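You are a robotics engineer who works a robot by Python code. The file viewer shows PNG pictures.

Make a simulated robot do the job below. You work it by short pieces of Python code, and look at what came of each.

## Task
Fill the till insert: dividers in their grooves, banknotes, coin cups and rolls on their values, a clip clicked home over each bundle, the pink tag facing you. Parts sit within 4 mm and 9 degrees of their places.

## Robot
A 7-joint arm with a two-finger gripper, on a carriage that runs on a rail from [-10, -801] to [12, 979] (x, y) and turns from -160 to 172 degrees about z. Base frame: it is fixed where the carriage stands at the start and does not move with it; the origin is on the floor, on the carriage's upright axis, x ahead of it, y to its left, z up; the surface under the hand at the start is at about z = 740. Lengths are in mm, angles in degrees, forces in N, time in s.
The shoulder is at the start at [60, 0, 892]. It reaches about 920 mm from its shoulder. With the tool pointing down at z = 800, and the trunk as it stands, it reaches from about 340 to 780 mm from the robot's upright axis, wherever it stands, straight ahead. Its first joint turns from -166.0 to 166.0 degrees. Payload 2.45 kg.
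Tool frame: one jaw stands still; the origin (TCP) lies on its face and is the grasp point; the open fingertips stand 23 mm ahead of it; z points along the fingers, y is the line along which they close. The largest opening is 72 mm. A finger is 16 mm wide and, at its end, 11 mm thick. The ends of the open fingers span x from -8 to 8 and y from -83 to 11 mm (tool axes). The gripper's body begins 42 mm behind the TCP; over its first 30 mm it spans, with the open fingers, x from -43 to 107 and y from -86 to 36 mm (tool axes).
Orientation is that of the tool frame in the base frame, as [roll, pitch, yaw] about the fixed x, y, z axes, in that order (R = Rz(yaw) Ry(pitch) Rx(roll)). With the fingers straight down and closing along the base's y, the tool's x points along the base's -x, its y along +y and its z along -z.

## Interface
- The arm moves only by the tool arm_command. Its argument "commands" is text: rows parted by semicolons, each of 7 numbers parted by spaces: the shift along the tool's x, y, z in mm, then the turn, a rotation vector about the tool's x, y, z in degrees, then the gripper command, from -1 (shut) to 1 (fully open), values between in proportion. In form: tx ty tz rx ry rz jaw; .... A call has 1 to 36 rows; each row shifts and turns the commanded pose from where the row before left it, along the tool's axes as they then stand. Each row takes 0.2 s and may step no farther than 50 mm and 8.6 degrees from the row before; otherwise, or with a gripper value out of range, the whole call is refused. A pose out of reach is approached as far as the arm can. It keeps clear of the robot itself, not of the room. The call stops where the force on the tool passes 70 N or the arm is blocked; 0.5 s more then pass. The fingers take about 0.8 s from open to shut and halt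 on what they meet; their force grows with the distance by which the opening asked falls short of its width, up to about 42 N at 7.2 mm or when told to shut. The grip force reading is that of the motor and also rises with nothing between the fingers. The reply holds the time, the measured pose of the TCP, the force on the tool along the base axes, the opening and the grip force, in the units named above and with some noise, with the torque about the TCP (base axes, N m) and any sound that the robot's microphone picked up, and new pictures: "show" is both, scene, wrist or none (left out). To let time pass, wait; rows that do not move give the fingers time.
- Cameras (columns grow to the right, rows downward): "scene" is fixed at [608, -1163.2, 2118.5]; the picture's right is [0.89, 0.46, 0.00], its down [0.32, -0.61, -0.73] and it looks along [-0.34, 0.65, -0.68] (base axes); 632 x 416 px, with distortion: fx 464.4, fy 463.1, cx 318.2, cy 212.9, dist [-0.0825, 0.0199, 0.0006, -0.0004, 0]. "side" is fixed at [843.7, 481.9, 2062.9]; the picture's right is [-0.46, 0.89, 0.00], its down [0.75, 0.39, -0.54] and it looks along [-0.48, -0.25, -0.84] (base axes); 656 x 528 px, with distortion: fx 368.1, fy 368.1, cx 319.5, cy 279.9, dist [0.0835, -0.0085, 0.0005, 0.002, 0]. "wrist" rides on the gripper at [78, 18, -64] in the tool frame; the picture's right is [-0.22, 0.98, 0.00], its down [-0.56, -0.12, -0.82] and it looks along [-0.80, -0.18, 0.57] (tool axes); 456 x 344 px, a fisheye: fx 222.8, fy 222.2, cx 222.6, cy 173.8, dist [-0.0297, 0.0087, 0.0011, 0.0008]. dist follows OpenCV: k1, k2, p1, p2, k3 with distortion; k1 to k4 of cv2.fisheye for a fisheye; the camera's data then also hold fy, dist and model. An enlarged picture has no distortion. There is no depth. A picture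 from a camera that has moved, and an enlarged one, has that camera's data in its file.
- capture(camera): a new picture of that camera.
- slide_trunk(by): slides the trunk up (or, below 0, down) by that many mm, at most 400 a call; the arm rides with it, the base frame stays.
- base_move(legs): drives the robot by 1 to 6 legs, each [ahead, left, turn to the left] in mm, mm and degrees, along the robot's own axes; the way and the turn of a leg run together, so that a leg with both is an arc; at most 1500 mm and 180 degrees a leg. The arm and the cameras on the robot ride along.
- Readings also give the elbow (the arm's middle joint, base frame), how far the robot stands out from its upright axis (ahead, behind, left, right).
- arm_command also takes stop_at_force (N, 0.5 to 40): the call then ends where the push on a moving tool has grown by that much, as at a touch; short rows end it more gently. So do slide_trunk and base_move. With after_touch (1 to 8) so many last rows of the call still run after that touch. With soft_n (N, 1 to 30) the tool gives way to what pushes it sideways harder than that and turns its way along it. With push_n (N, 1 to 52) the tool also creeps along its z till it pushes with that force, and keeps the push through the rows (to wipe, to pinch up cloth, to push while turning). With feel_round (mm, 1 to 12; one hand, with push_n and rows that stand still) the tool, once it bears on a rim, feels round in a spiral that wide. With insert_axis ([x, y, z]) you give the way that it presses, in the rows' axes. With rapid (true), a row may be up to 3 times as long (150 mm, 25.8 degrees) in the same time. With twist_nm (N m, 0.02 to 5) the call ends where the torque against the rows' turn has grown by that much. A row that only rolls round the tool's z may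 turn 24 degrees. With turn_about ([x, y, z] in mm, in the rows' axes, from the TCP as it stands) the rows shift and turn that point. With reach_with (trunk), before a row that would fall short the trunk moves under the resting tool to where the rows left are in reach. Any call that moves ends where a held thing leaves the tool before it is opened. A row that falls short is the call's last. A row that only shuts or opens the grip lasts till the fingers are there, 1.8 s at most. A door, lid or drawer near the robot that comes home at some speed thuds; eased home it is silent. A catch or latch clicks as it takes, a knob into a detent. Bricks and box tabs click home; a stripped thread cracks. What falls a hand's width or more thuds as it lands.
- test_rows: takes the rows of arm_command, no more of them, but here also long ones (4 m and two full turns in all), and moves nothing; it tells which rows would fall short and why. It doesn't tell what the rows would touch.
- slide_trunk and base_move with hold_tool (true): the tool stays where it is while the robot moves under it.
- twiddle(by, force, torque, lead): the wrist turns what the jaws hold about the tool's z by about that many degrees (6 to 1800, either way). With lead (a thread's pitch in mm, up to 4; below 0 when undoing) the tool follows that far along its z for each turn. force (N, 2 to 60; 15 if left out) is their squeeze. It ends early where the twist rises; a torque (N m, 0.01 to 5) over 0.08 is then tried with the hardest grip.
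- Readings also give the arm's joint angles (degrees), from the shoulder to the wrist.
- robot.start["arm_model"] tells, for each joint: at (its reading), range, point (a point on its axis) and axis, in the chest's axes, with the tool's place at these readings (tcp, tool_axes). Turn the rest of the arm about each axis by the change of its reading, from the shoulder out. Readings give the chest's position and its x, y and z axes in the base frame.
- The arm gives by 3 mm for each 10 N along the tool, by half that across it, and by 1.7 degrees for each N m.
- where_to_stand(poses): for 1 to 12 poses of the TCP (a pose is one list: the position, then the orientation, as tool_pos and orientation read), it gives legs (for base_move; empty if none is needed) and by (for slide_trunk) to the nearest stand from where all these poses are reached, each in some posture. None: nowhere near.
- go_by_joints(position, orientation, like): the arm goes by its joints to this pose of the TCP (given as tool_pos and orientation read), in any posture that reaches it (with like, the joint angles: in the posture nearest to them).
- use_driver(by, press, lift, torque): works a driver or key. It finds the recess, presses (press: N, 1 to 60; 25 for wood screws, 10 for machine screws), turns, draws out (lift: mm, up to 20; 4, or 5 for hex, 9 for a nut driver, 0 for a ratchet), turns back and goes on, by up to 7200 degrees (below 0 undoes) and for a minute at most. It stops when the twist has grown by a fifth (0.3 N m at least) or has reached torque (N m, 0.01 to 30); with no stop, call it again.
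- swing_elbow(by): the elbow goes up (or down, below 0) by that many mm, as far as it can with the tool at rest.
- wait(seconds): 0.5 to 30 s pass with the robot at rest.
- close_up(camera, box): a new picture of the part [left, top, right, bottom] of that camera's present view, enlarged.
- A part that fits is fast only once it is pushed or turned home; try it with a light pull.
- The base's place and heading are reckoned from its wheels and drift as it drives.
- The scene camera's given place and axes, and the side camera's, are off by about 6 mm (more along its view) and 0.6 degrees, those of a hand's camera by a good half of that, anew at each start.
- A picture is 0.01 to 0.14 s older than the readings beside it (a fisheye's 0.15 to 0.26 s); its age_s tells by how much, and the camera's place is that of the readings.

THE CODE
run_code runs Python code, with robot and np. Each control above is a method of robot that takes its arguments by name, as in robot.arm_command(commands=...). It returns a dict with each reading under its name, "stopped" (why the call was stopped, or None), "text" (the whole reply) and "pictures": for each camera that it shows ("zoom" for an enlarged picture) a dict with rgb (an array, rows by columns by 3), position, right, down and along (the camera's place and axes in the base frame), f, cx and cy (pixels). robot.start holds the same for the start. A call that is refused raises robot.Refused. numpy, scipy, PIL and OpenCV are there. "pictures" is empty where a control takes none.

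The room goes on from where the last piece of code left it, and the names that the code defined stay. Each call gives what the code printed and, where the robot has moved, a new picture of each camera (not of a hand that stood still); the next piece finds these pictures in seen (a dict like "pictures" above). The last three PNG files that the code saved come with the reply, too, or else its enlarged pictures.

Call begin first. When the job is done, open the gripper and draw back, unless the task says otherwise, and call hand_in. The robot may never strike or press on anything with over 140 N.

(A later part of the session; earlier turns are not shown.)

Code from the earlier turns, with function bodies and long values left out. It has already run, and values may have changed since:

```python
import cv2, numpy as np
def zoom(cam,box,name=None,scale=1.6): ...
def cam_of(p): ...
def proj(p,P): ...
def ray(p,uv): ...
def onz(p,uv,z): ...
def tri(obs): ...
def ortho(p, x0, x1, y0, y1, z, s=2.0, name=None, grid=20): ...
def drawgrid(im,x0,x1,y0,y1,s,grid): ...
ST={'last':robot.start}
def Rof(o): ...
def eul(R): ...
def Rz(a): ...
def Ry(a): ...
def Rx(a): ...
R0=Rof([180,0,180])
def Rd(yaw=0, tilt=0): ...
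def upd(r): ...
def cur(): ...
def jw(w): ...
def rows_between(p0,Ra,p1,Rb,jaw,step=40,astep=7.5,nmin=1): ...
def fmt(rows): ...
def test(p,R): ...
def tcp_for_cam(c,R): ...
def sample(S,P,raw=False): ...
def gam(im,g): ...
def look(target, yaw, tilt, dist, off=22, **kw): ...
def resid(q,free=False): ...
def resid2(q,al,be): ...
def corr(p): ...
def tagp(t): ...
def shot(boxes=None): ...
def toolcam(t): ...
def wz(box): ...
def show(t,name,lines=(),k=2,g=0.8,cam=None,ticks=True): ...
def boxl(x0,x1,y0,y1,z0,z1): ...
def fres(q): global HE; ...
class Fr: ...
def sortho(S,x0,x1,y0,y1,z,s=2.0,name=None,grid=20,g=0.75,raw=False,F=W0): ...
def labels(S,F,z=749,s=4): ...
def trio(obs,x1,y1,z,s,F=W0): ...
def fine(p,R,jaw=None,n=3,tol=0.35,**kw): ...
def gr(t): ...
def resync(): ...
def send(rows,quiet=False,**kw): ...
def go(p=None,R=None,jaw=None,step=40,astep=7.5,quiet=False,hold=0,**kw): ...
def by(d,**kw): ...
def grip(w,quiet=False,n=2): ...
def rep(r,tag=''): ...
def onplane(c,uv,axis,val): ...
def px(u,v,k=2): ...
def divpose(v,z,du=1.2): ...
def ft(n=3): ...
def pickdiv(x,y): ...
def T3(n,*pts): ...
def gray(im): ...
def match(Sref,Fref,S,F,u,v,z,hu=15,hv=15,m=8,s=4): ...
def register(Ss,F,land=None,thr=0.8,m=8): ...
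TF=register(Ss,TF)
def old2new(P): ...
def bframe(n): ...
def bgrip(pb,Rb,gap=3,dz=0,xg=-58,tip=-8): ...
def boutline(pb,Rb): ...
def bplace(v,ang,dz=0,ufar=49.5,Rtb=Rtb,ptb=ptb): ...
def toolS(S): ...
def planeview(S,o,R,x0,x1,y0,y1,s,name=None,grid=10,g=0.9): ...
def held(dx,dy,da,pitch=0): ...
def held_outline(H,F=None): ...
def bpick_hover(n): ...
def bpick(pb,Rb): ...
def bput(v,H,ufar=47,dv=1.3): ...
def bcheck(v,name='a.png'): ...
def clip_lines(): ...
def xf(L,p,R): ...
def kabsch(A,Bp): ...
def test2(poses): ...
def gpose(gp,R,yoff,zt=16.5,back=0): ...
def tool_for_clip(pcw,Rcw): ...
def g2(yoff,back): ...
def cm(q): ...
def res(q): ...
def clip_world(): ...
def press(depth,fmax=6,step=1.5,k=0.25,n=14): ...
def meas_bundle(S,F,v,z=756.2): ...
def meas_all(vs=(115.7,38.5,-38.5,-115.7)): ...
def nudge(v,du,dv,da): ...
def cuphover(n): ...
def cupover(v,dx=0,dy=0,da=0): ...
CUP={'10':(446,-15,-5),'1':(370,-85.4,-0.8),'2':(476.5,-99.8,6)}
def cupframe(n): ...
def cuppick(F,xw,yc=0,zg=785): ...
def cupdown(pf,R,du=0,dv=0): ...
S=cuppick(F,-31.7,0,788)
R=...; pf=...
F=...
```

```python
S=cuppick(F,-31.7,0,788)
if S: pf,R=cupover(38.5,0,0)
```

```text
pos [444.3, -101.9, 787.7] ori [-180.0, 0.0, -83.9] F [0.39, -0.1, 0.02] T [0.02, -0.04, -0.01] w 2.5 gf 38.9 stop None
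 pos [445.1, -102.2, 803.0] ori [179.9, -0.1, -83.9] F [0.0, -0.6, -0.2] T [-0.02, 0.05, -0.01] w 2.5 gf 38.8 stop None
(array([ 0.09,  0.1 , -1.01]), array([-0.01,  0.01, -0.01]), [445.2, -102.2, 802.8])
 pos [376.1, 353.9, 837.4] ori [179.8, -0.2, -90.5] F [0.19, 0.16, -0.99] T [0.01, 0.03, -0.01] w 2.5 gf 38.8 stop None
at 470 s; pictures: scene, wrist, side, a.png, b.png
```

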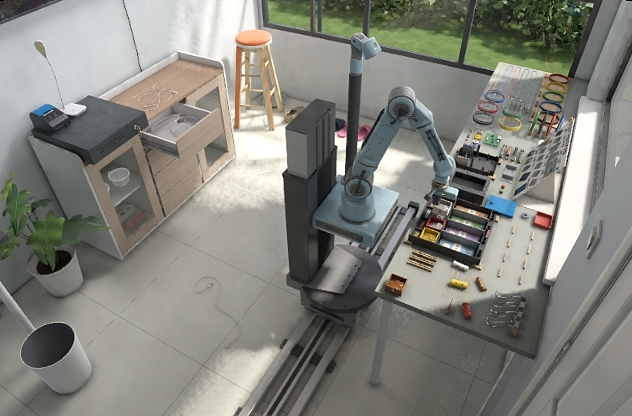

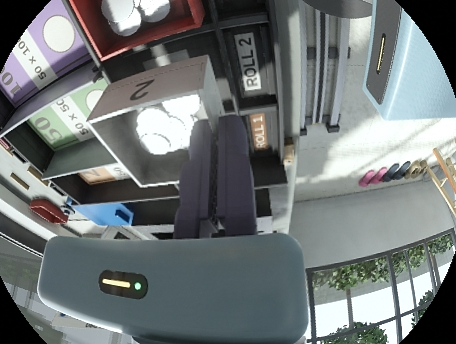

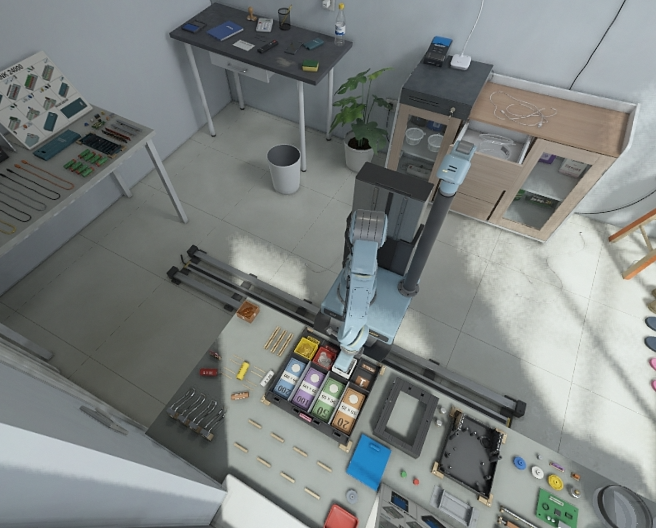

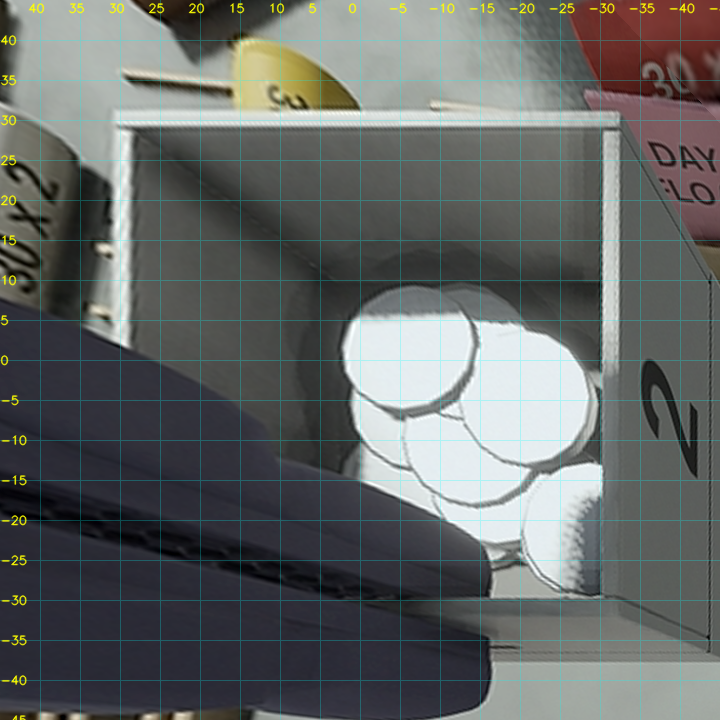

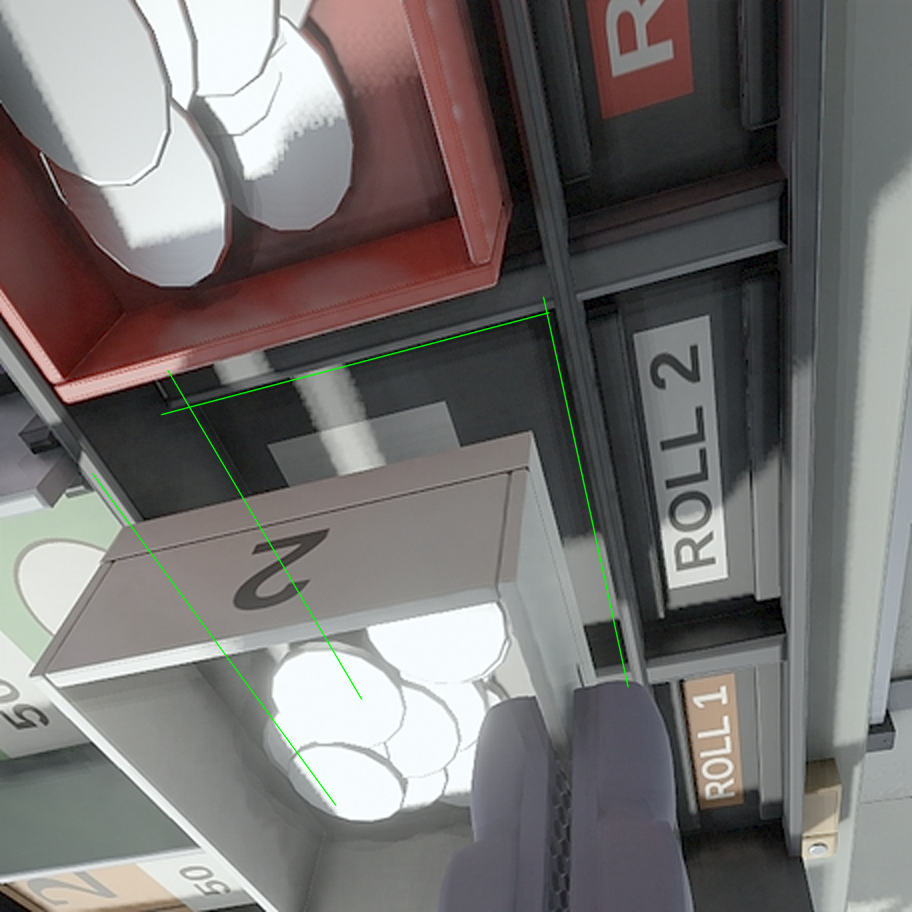

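```python
if cupdown(pf,R,-0.2,0.3): F=cuphover('1')
```

```text
pos [375.2, 354.4, 796.9] ori [-179.8, 0.1, -91.0] F [0.6, -0.5, 0.5] T [-0.05, 0.0, 0.03] w 2.5 gf 38.9 stop stopped in row 6: the force on the tool changed by as much as was asked; the commanded pose now lies on the row's line, as far along as the tool got
    stopped in row 6: the force on the tool changed by as much as was asked; the commanded pose now lies on the row's line, as far along as the tool got
[-167.9   39.5  796.9]
 pos [375.0, 354.4, 796.9] ori [-179.9, 0.1, -91.0] F [-0.33, 0.35, 0.1] T [-0.02, 0.01, -0.02] w 8.9 gf 0.2 stop None
 pos [335.3, -84.8, 812.7] ori [179.8, -0.3, -90.9] F [0.1, -0.49, -0.24] T [0.0, 0.01, -0.05] w 8.9 gf 0.1 stop None
[-35.3   0.  812.2] [-34.7   0.1 812.7]
at 483 s; pictures: scene, wrist, side, c.png, a.png
```

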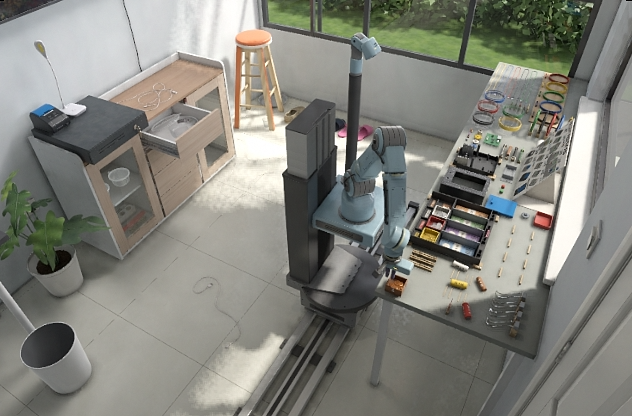

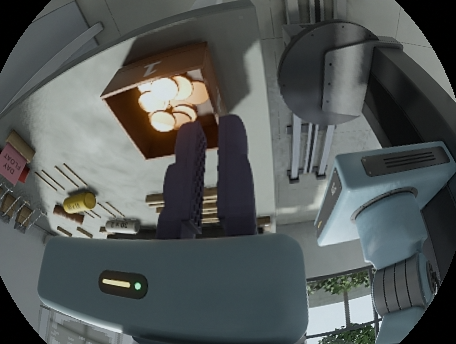

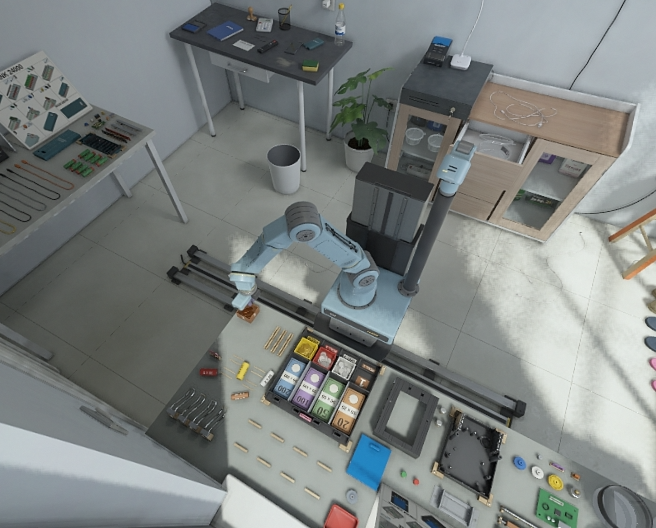

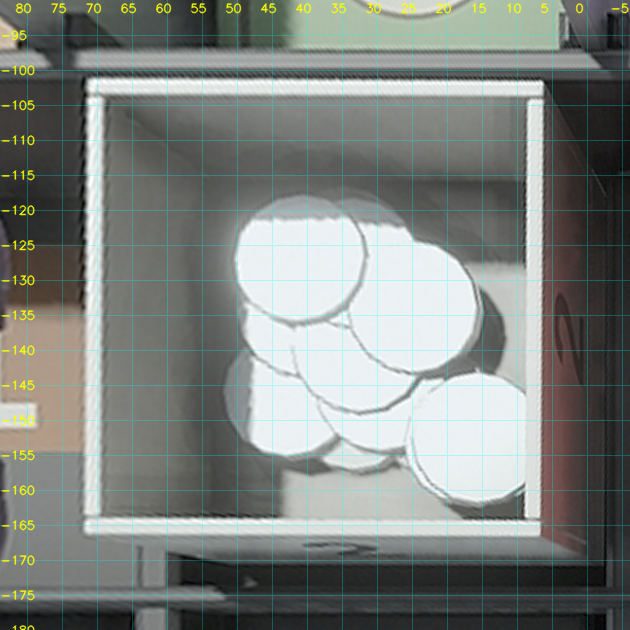

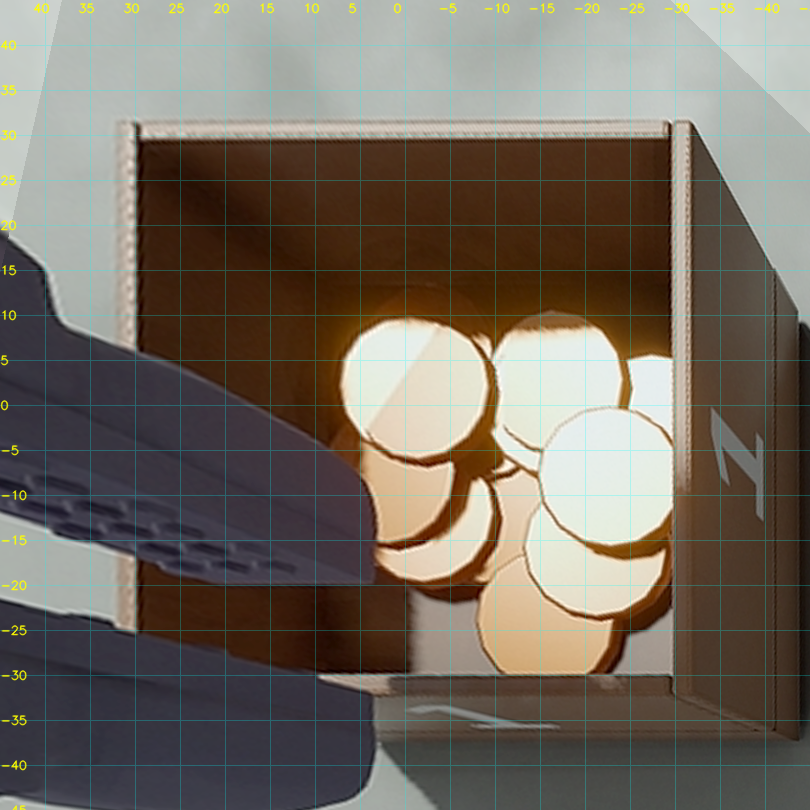

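```python
S=cuppick(F,-32.1,0,788)
if S: pf,R=cupover(115.5,0,0)
```

```text
pos [339.5, -85.7, 788.3] ori [179.8, 0.1, -90.9] F [0.25, -0.1, 0.09] T [0.07, 0.0, -0.01] w 2.2 gf 38.8 stop None
 pos [339.7, -84.2, 802.8] ori [179.8, 0.0, -90.9] F [-0.3, 0.6, -1.2] T [0.01, 0.03, 0.03] w 2.2 gf 38.4 stop None
(array([ 0.24, -0.32, -0.78]), array([-0.04 ,  0.035,  0.015]), [339.6, -84.2, 802.9])
 pos [376.2, 430.8, 837.5] ori [179.8, 0.0, -90.4] F [-0.07, 0.13, -0.73] T [0.0, 0.03, 0.02] w 2.2 gf 38.0 stop None
at 499 s; pictures: scene, wrist, side, a.png, b.png
```

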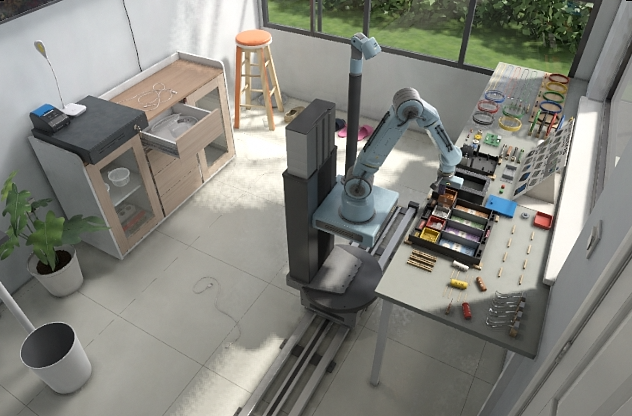

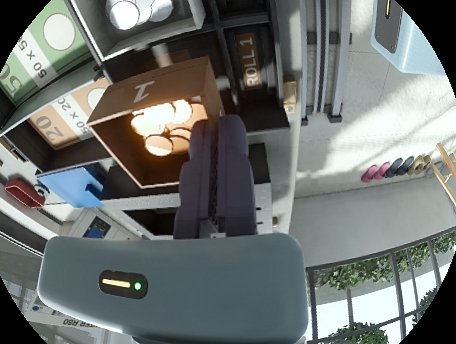

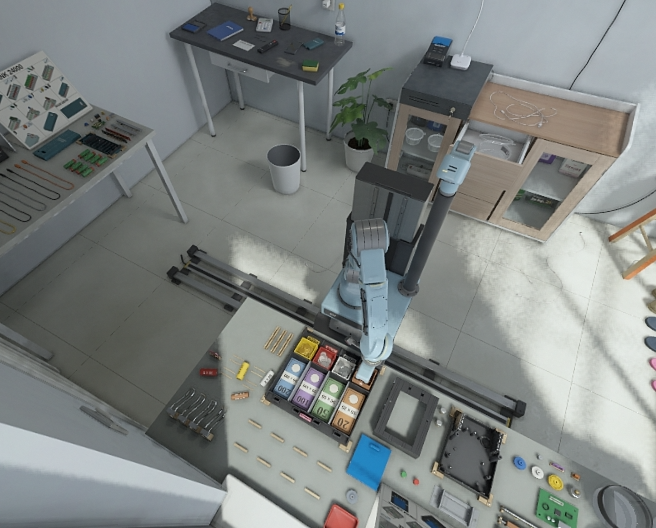

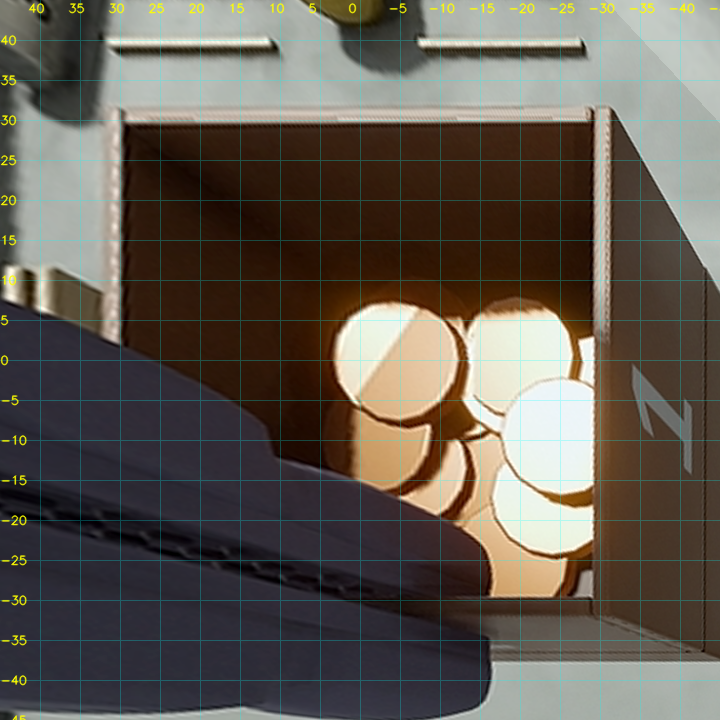

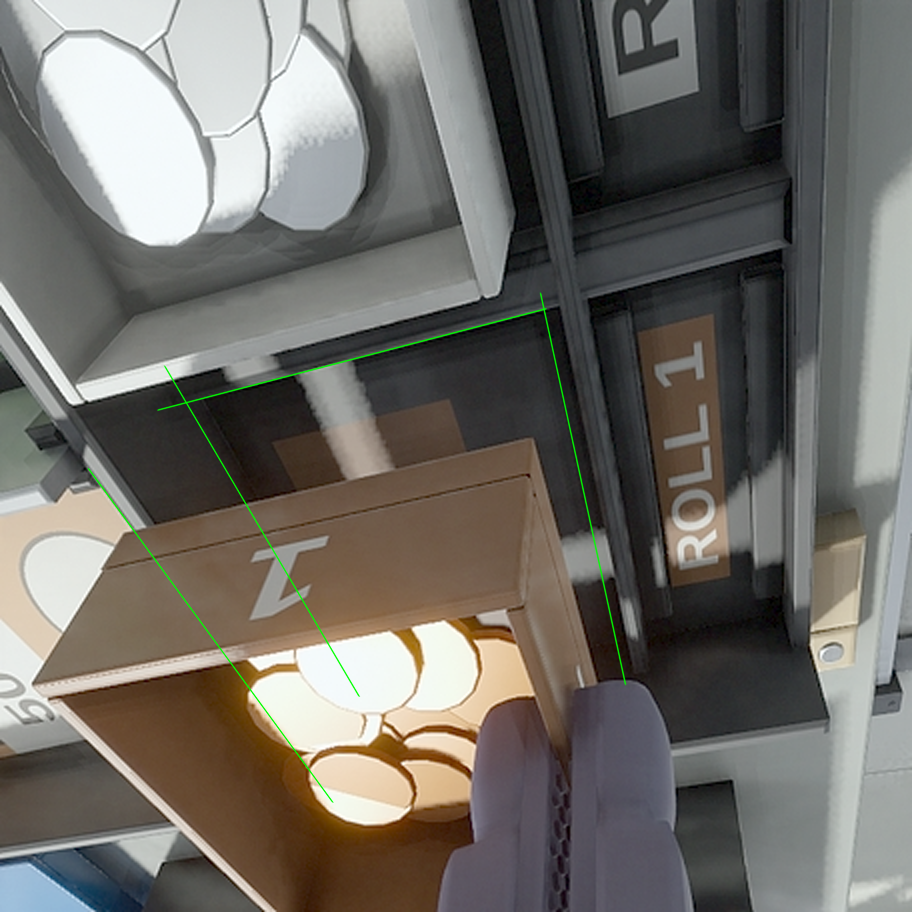

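```python
if cupdown(pf,R,-0.9,-0.5):
    go([480,200,930],Rd(30,-10),jaw=1,quiet=True)
    Q=[]
    for yaw,tilt,dist,tg in [(0,-22,240,[600,20,752]),(60,-12,230,[600,0,752])]:
        p,R=look(tg,yaw,tilt,dist,27); r=go(p,R,hold=3,quiet=True); Q.append(shot()); print(corr(Q[-1]['base'])['position'])
    for i,n in enumerate('ab'): sortho(Q[i],500,700,-140,170,752,4,n+'.png',10,g=0.8)
```

```text
pos [376.0, 430.1, 796.0] ori [179.9, 0.1, -90.4] F [0.4, -0.1, 0.9] T [0.03, 0.0, -0.01] w 2.2 gf 37.7 stop stopped in row 7: the force on the tool changed by as much as was asked; the commanded pose now lies on the row's line, as far along as the tool got
    stopped in row 7: the force on the tool changed by as much as was asked; the commanded pose now lies on the row's line, as far along as the tool got
[-168.   115.2  796. ]
 pos [375.9, 430.1, 795.9] ori [179.9, 0.1, -90.4] F [-0.16, 0.04, -0.44] T [0.0, 0.01, -0.02] w 9.5 gf 0.2 stop None
[572.94146776  46.21336245 991.08760139]
[551.06069012 -41.90699196 969.31456261]
at 514 s; pictures: scene, wrist, side, c.png, a.png, b.png
```

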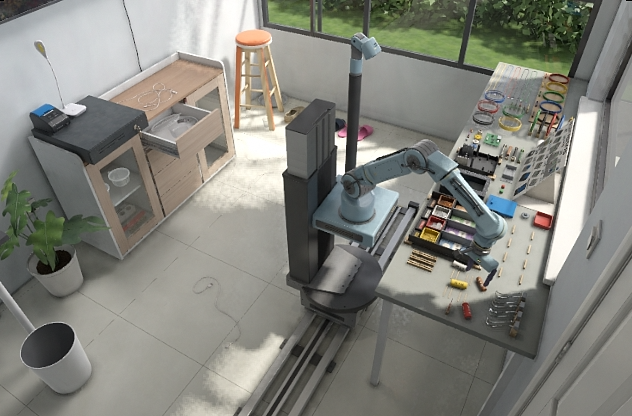

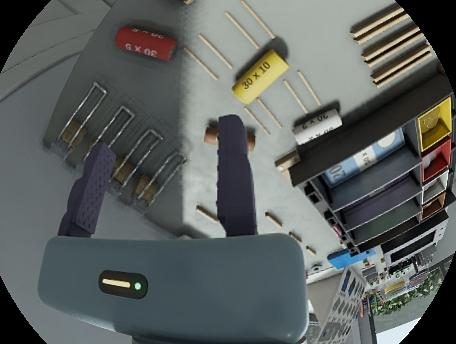

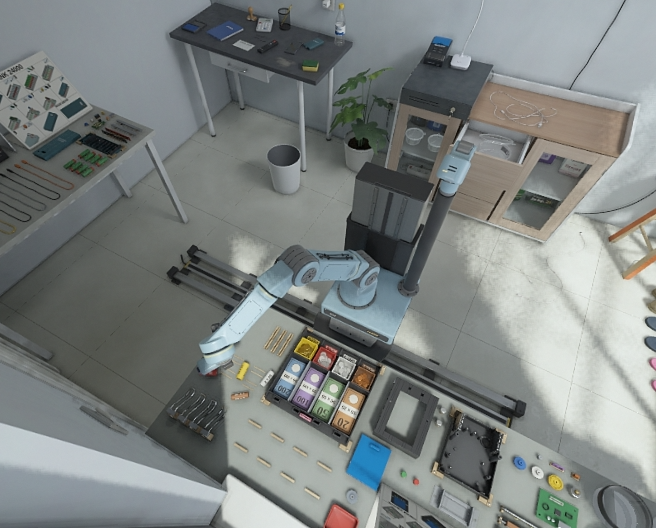

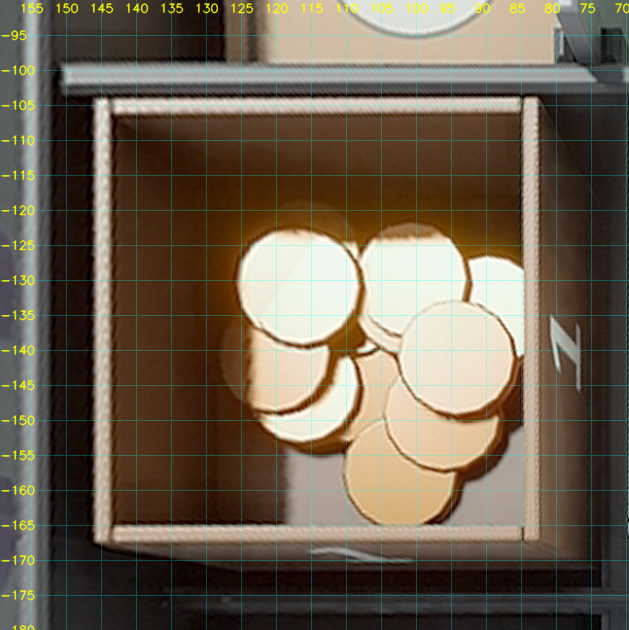

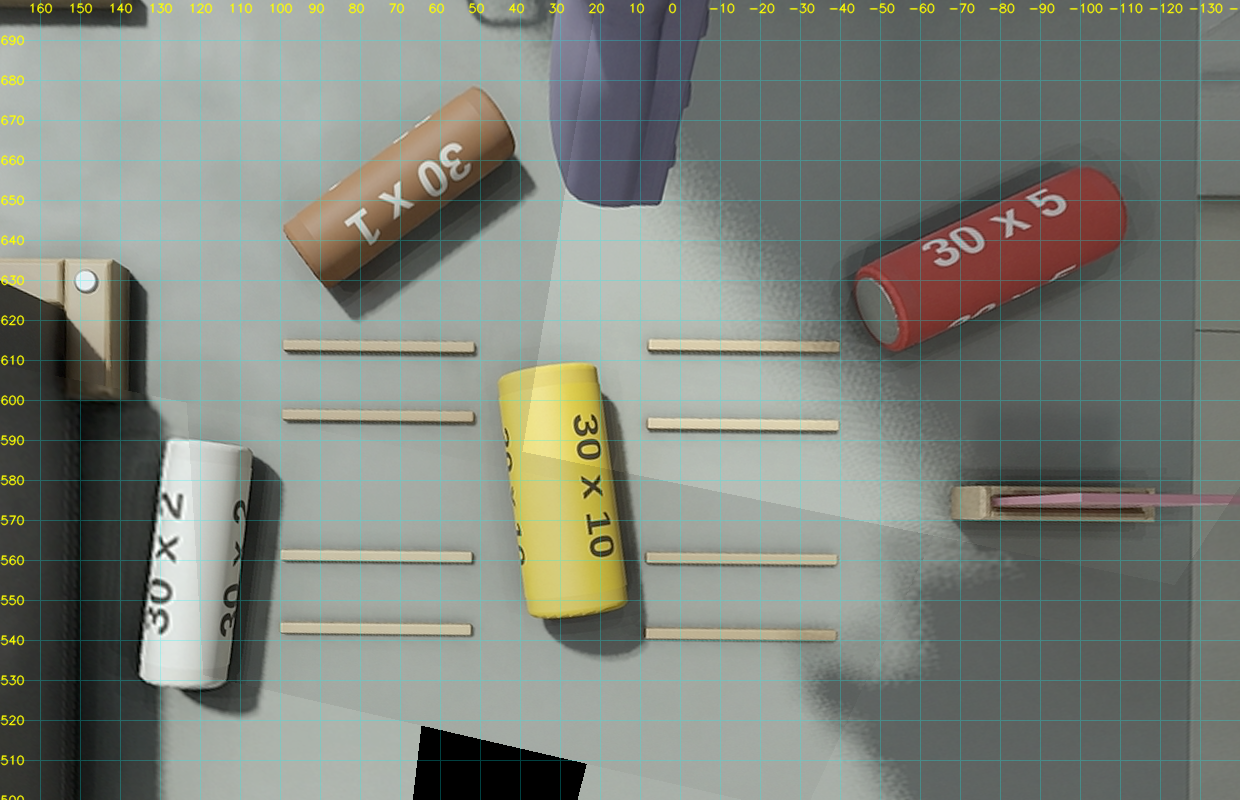

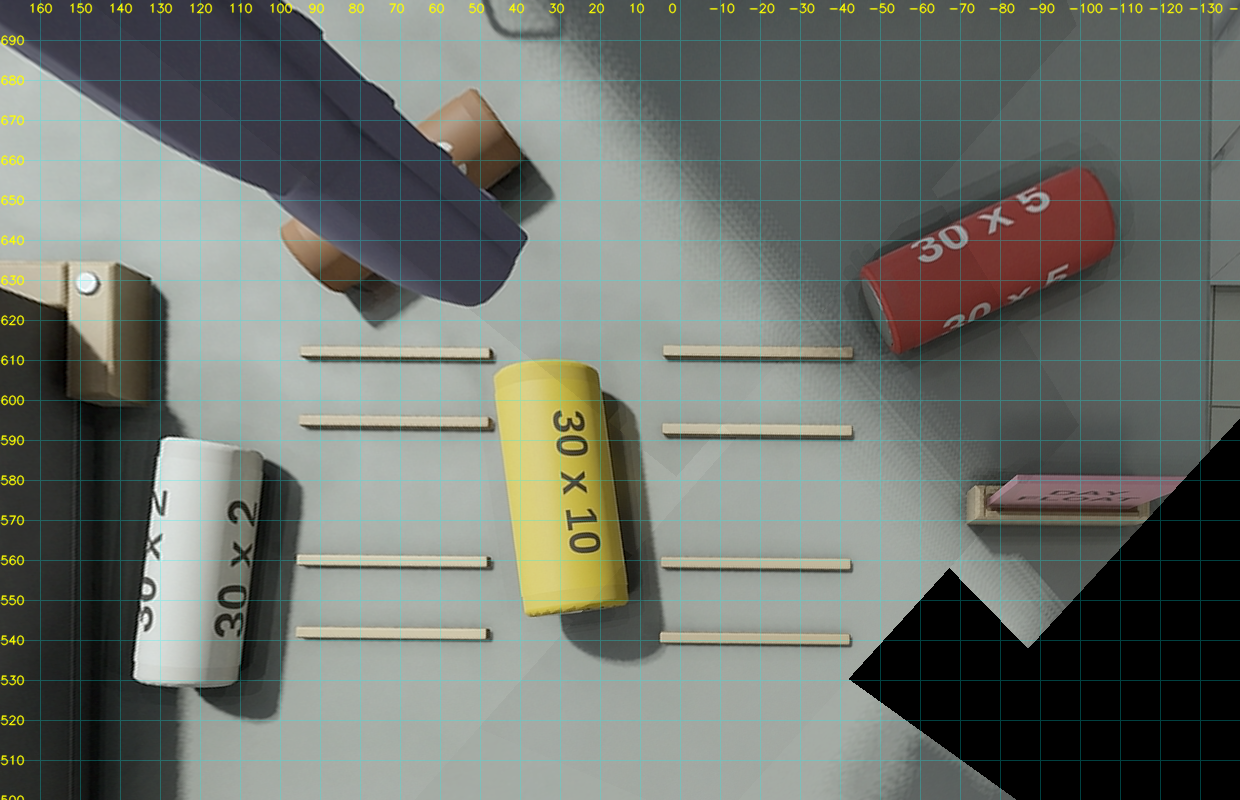

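```python
ROLL={'2':(559.3,121,-6.6,10.5),'10':(577.5,29.3,7,12.5),'1':(653,70,-54,9.6),'5':(635.5,-78,-66,11.5)}
def rollhover(n):
    x,y,a,rr=ROLL[n]; F=Fr(x,y,a); R=Rd(a)
    go(F.w([0,rr+4,860]),R,jaw=jw(2*rr+8),quiet=True)
    r=go(F.w([0,rr+4,805]),R,step=12,hold=2)
    S=shot([[140,20,270,150]]); sortho(S,-45,45,-35,35,741+rr,9,'a.png',5,F=F,g=0.8); print(F.l(ST['p']).round(1),F.l(cur()[0]).round(1)); return F,rr
F,rr=rollhover('10')
```

```text
pos [575.5, 46.2, 804.2] ori [179.9, 0.0, -173.0] F [-0.15, 0.17, -0.09] T [-0.04, -0.04, 0.03] w 32.6 gf 0.1 stop None
[  0.   16.7 804.8] [  0.1  17.  804.2]
at 518 s; pictures: scene, wrist, side, a.png
```

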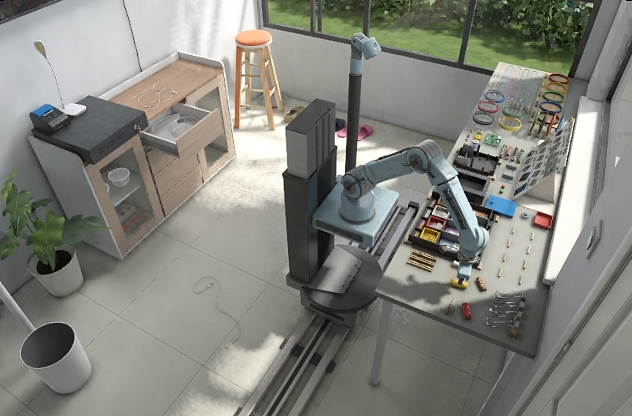

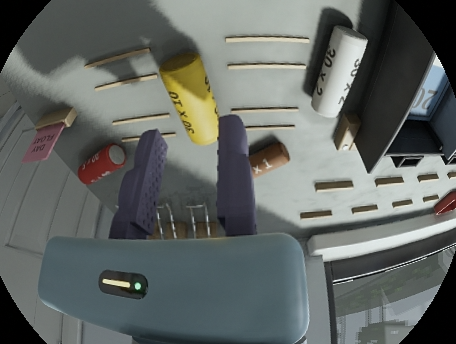

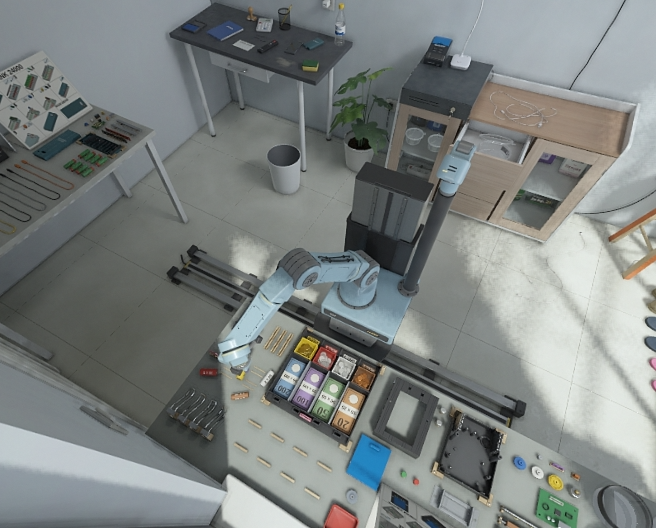

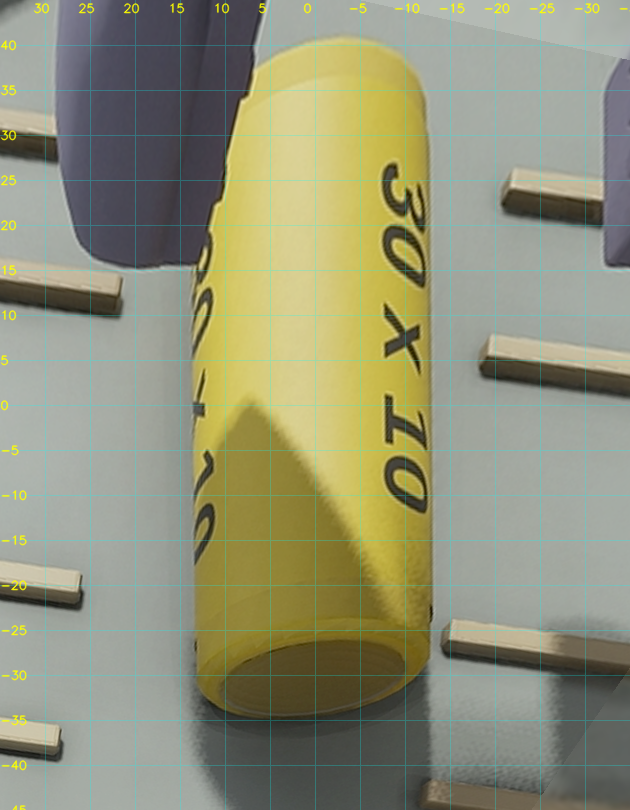

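```python
def rollpick(F,rr,dx=0,dy=0,da=0):
    R=Rd(F.a+da); zg=741+rr-4+23
    r=go(F.w([dx,dy+rr+3,zg]),R,step=4,stop_at_force=3.5,quiet=True)
    if r['stopped']: return False
    go(F.w([dx,dy+rr+0.5,zg]),R,step=1.5,quiet=True,hold=1)
    send([[0]*6+[jw(2*rr+2.5)]],True); r=grip(2*rr-5,n=3)
    r=by([0,0,15],step=3,hold=1,stop_at_force=8)
    if r['stopped']: return False
    by([0,0,70],step=15,hold=2,quiet=True)
    S=shot([[150,60,270,180]])
    planeview(toolS(S),np.array([0,-rr,19.]),R0.T,-45,45,-25,25,9,'a.png',5); return S
def rollover(v,rr,dx=0):
    R=Rd(-90+TF.a); uf=min(-189.7+rr,-180.2)
    p=lambda z:TF.w([uf,v+dx,z])
    go(p(865),R,step=25,astep=6,quiet=True); r=go(p(815),R,step=8,hold=2)
    S=shot([[130,0,310,180]])
    sortho(S,-220,-150,v-45,v+60,783.5,8,'b.png',5,F=TF,g=0.6); print(TF.l(ST['p']).round(1),TF.l(cur()[0]).round(1))
    return p,R
S=rollpick(F,rr,0.5,0)
if S: pf,R=rollover(-115.5,rr)
```

```text
pos [577.6, 43.3, 771.0] ori [179.9, 0.0, -173.0] F [-0.11, -0.31, 0.06] T [0.03, 0.02, -0.04] w 24.4 gf 23.9 stop None
 pos [578.8, 43.4, 786.8] ori [179.8, 0.0, -173.0] F [0.2, 0.1, -3.6] T [0.04, 0.0, -0.02] w 23.9 gf 24.7 stop None
 pos [361.8, 198.4, 815.2] ori [179.8, 0.0, 89.2] F [0.27, 0.03, -2.31] T [-0.01, -0.02, 0.02] w 24.1 gf 23.6 stop None
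[-180.  -115.8  815.1] [-179.4 -116.6  815.2]
at 531 s; pictures: scene, wrist, side, a.png, b.png
```

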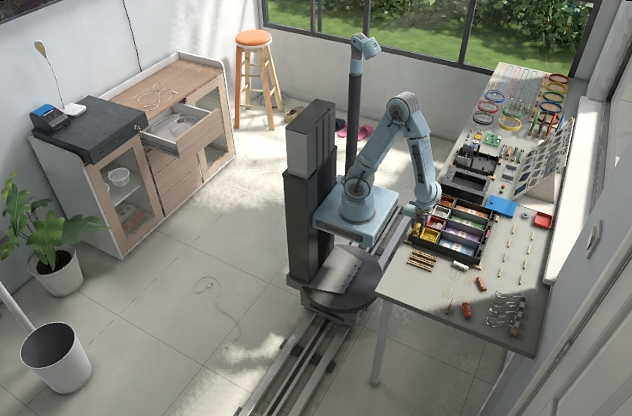

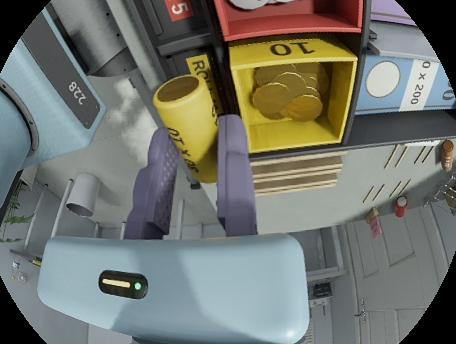

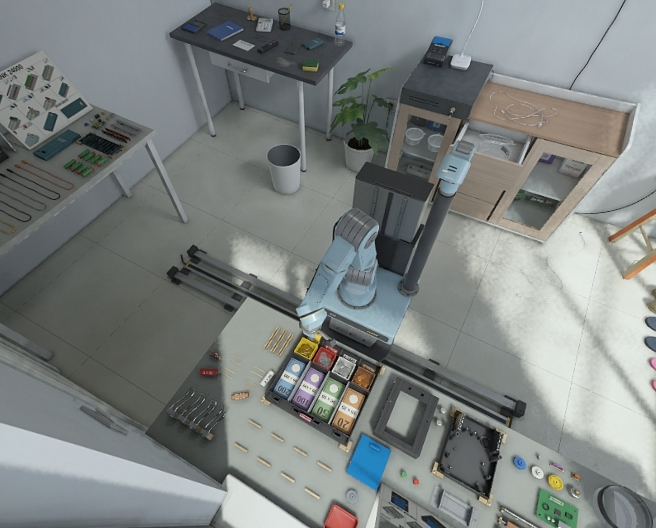

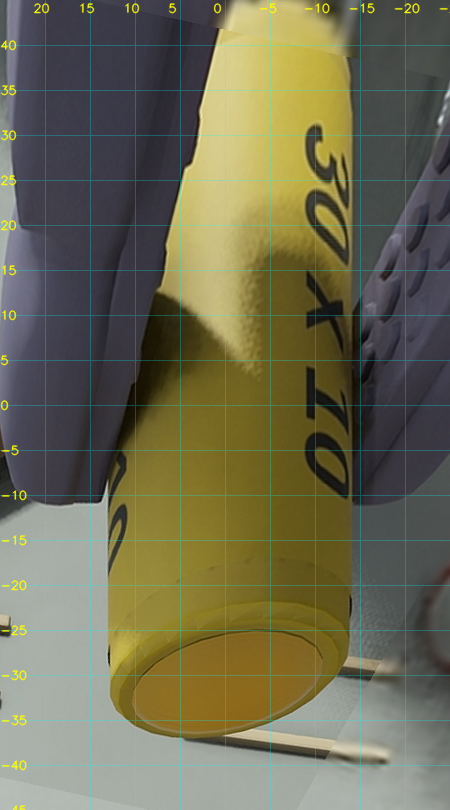

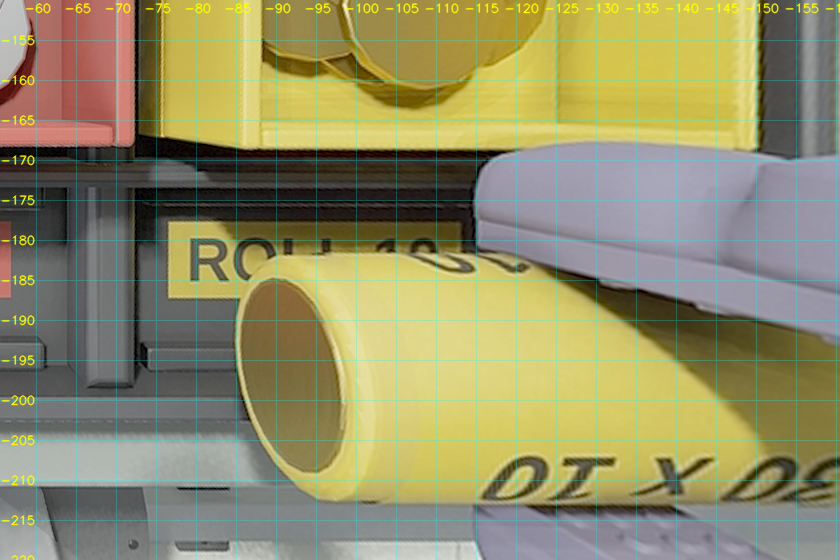

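```python
def rolldown(pf,R,rr,du=0,dv=0,ztip=763.2):
    d=Rz(TF.a)@np.array([du,dv,0])
    go(pf(811)+d,R,step=3,quiet=True)
    r=go(pf(ztip+23)+d,R,step=2,stop_at_force=3,hold=1); print(TF.l(cur()[0]).round(1))
    if cur()[0][2]>ztip+23+3.5: return False
    w=ST['last']['gripper_width']
    grip(w-1.2,n=2,quiet=True); grip(w+2.5,n=3); grip(w+6,n=2,quiet=True)
    by([0,0,26],step=4,stop_at_force=4,quiet=True); by([0,0,45],step=20,quiet=True,hold=1)
    v=TF.l(ST['p'])[1]
    S=shot([[100,0,280,180]]); sortho(S,-220,-155,v-50,v+50,749+rr,7,'c.png',5,F=TF,g=0.7); return True
if rolldown(pf,R,rr,-3.0,0.3): F,rr=rollhover('5')
```

```text
pos [358.4, 199.7, 785.9] ori [179.8, 0.0, 89.2] F [0.1, -0.1, -1.5] T [0.01, -0.05, 0.01] w 23.9 gf 24.5 stop None
[-182.8 -115.4  785.9]
 pos [358.8, 199.6, 785.6] ori [179.7, 0.0, 89.2] F [0.01, 0.09, -0.59] T [0.02, 0.0, 0.02] w 26.5 gf 0.2 stop None
 pos [649.5, -72.2, 803.8] ori [180.0, 0.0, 114.2] F [0.25, -0.07, -0.39] T [-0.06, -0.01, 0.01] w 30.9 gf 0.2 stop None
[  0.1  15.4 804.6] [  0.4  15.1 803.8]
at 544 s; pictures: scene, wrist, side, c.png, a.png
```

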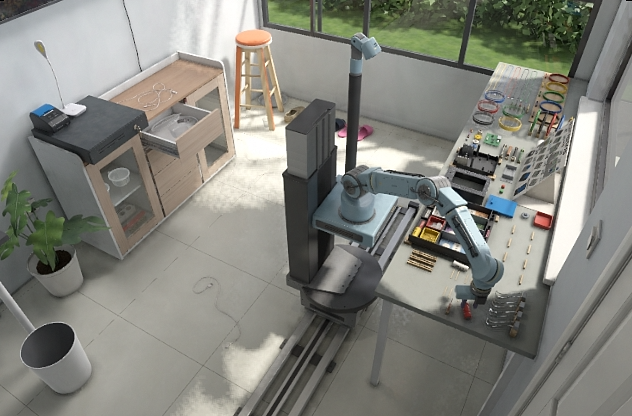

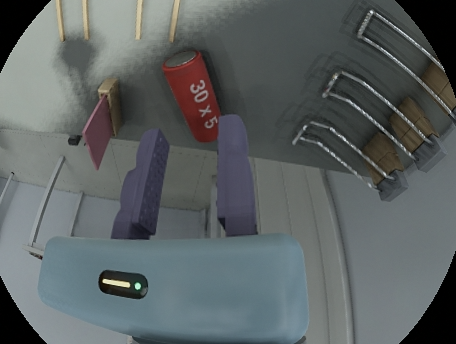

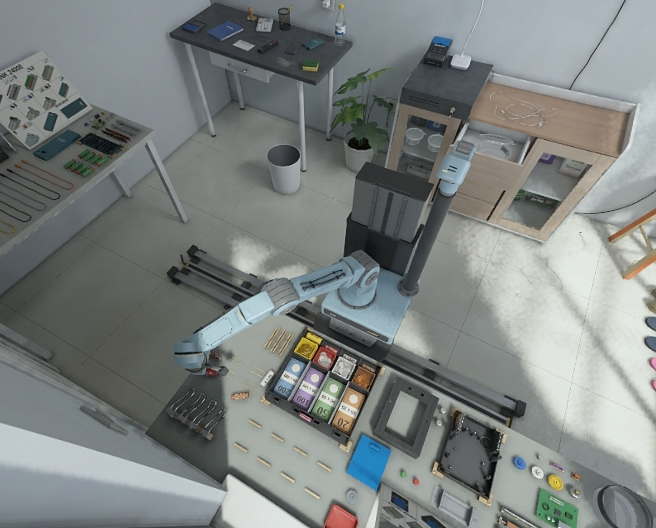

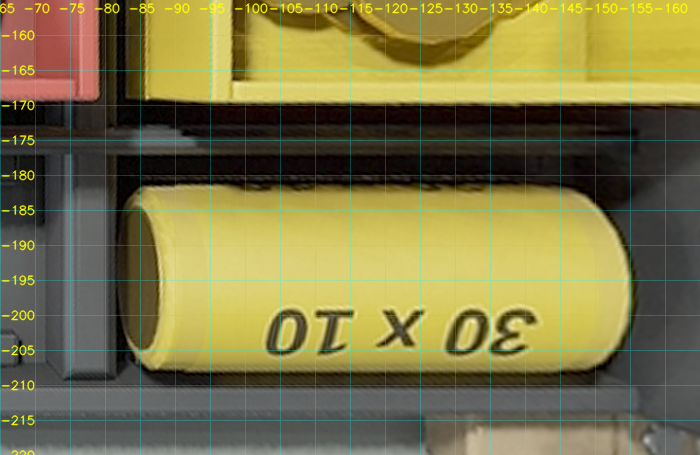

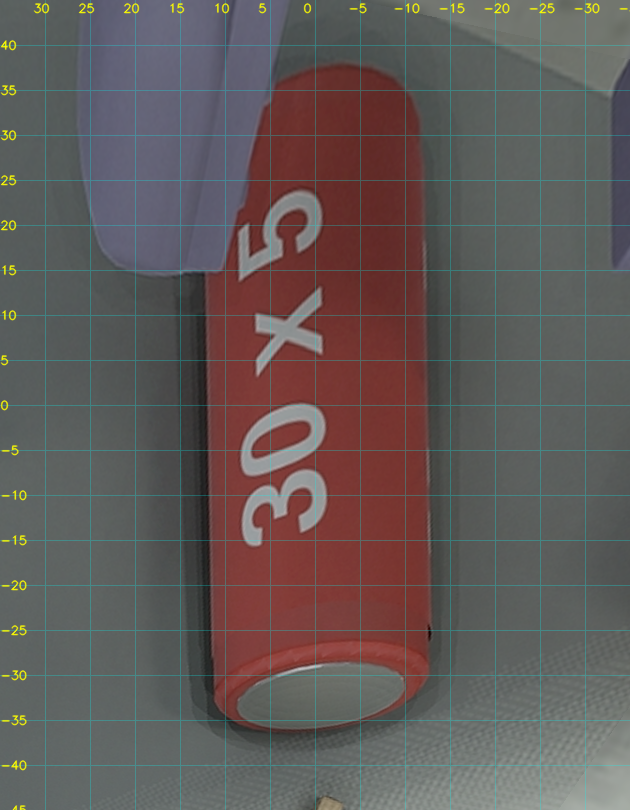

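```python
S=rollpick(F,rr,-1.1,-0.3,0.8)
if S: pf,R=rollover(-38.5,rr)
```

```text
pos [646.1, -72.1, 770.3] ori [-179.8, 0.0, 114.7] F [-0.19, -0.07, 0.18] T [-0.04, 0.04, -0.03] w 22.1 gf 24.1 stop None
 pos [645.8, -72.7, 785.4] ori [-180.0, -0.1, 114.6] F [-0.8, -0.2, -1.7] T [0.04, -0.01, -0.03] w 22.1 gf 24.0 stop None
 pos [361.3, 274.6, 816.7] ori [179.9, -0.2, 89.5] F [0.12, -0.19, -2.13] T [0.01, -0.04, 0.01] w 22.1 gf 24.1 stop None
[-180.4  -39.1  815.5] [-180.8  -40.4  816.7]
at 558 s; pictures: scene, wrist, side, a.png, b.png
```

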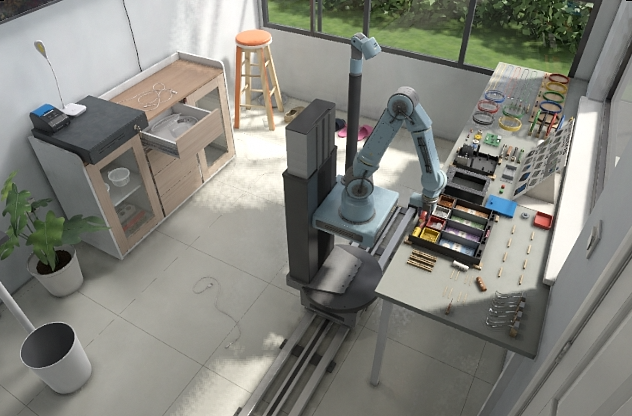

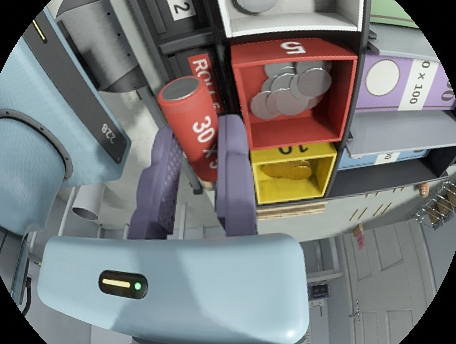

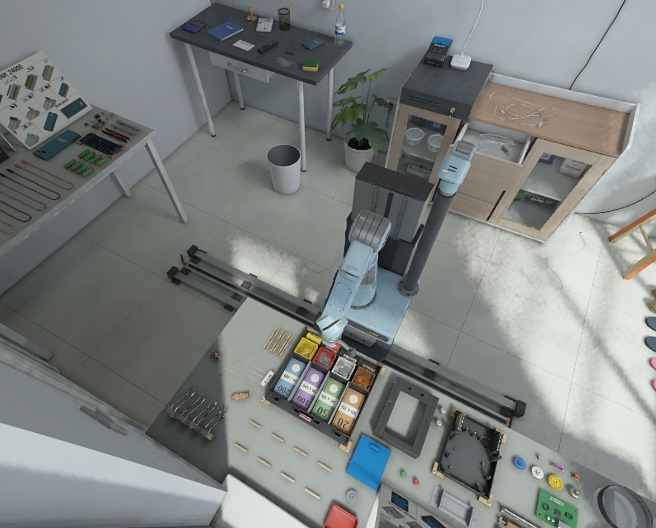

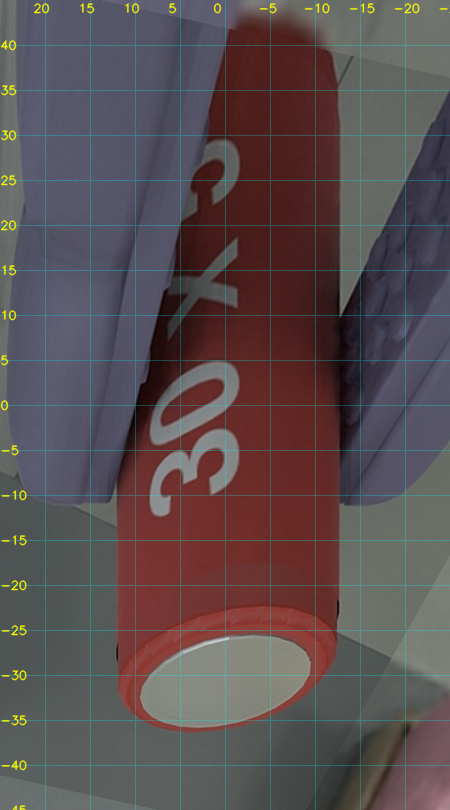

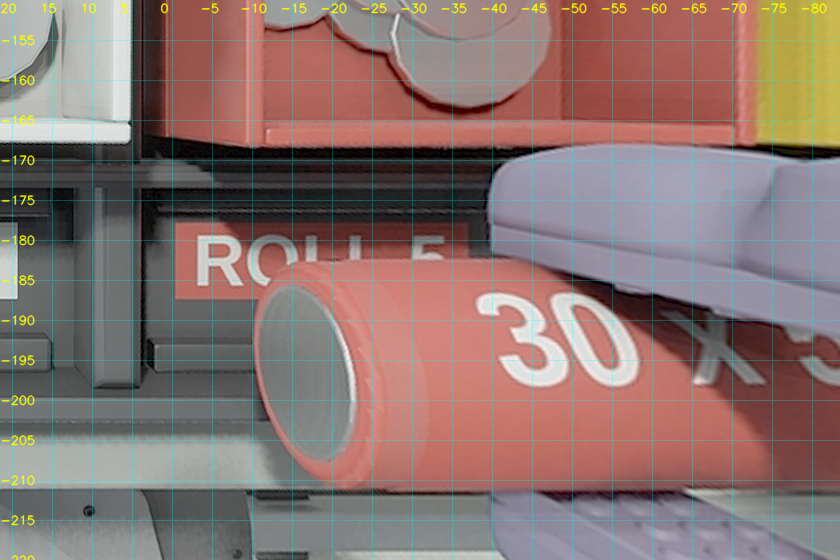

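```python
if rolldown(pf,R,rr,-2.5,0.8): F,rr=rollhover('2')
```

```text
pos [359.1, 277.3, 785.3] ori [-179.7, 0.0, 89.0] F [0.6, 0.2, -1.1] T [0.01, 0.02, 0.01] w 22.1 gf 24.5 stop None
[-183.   -37.8  785.3]
 pos [360.7, 277.8, 786.4] ori [-179.8, 0.0, 89.0] F [0.04, 0.01, -0.47] T [0.01, -0.04, 0.01] w 24.9 gf 0.0 stop None
 pos [561.9, 136.1, 806.8] ori [179.9, 0.2, 173.6] F [-0.06, 0.07, -0.15] T [0.0, -0.03, -0.02] w 28.1 gf 0.2 stop None
[  0.3  14.7 805.5] [  0.8  15.3 806.8]
at 571 s; pictures: scene, wrist, side, c.png, a.png
```

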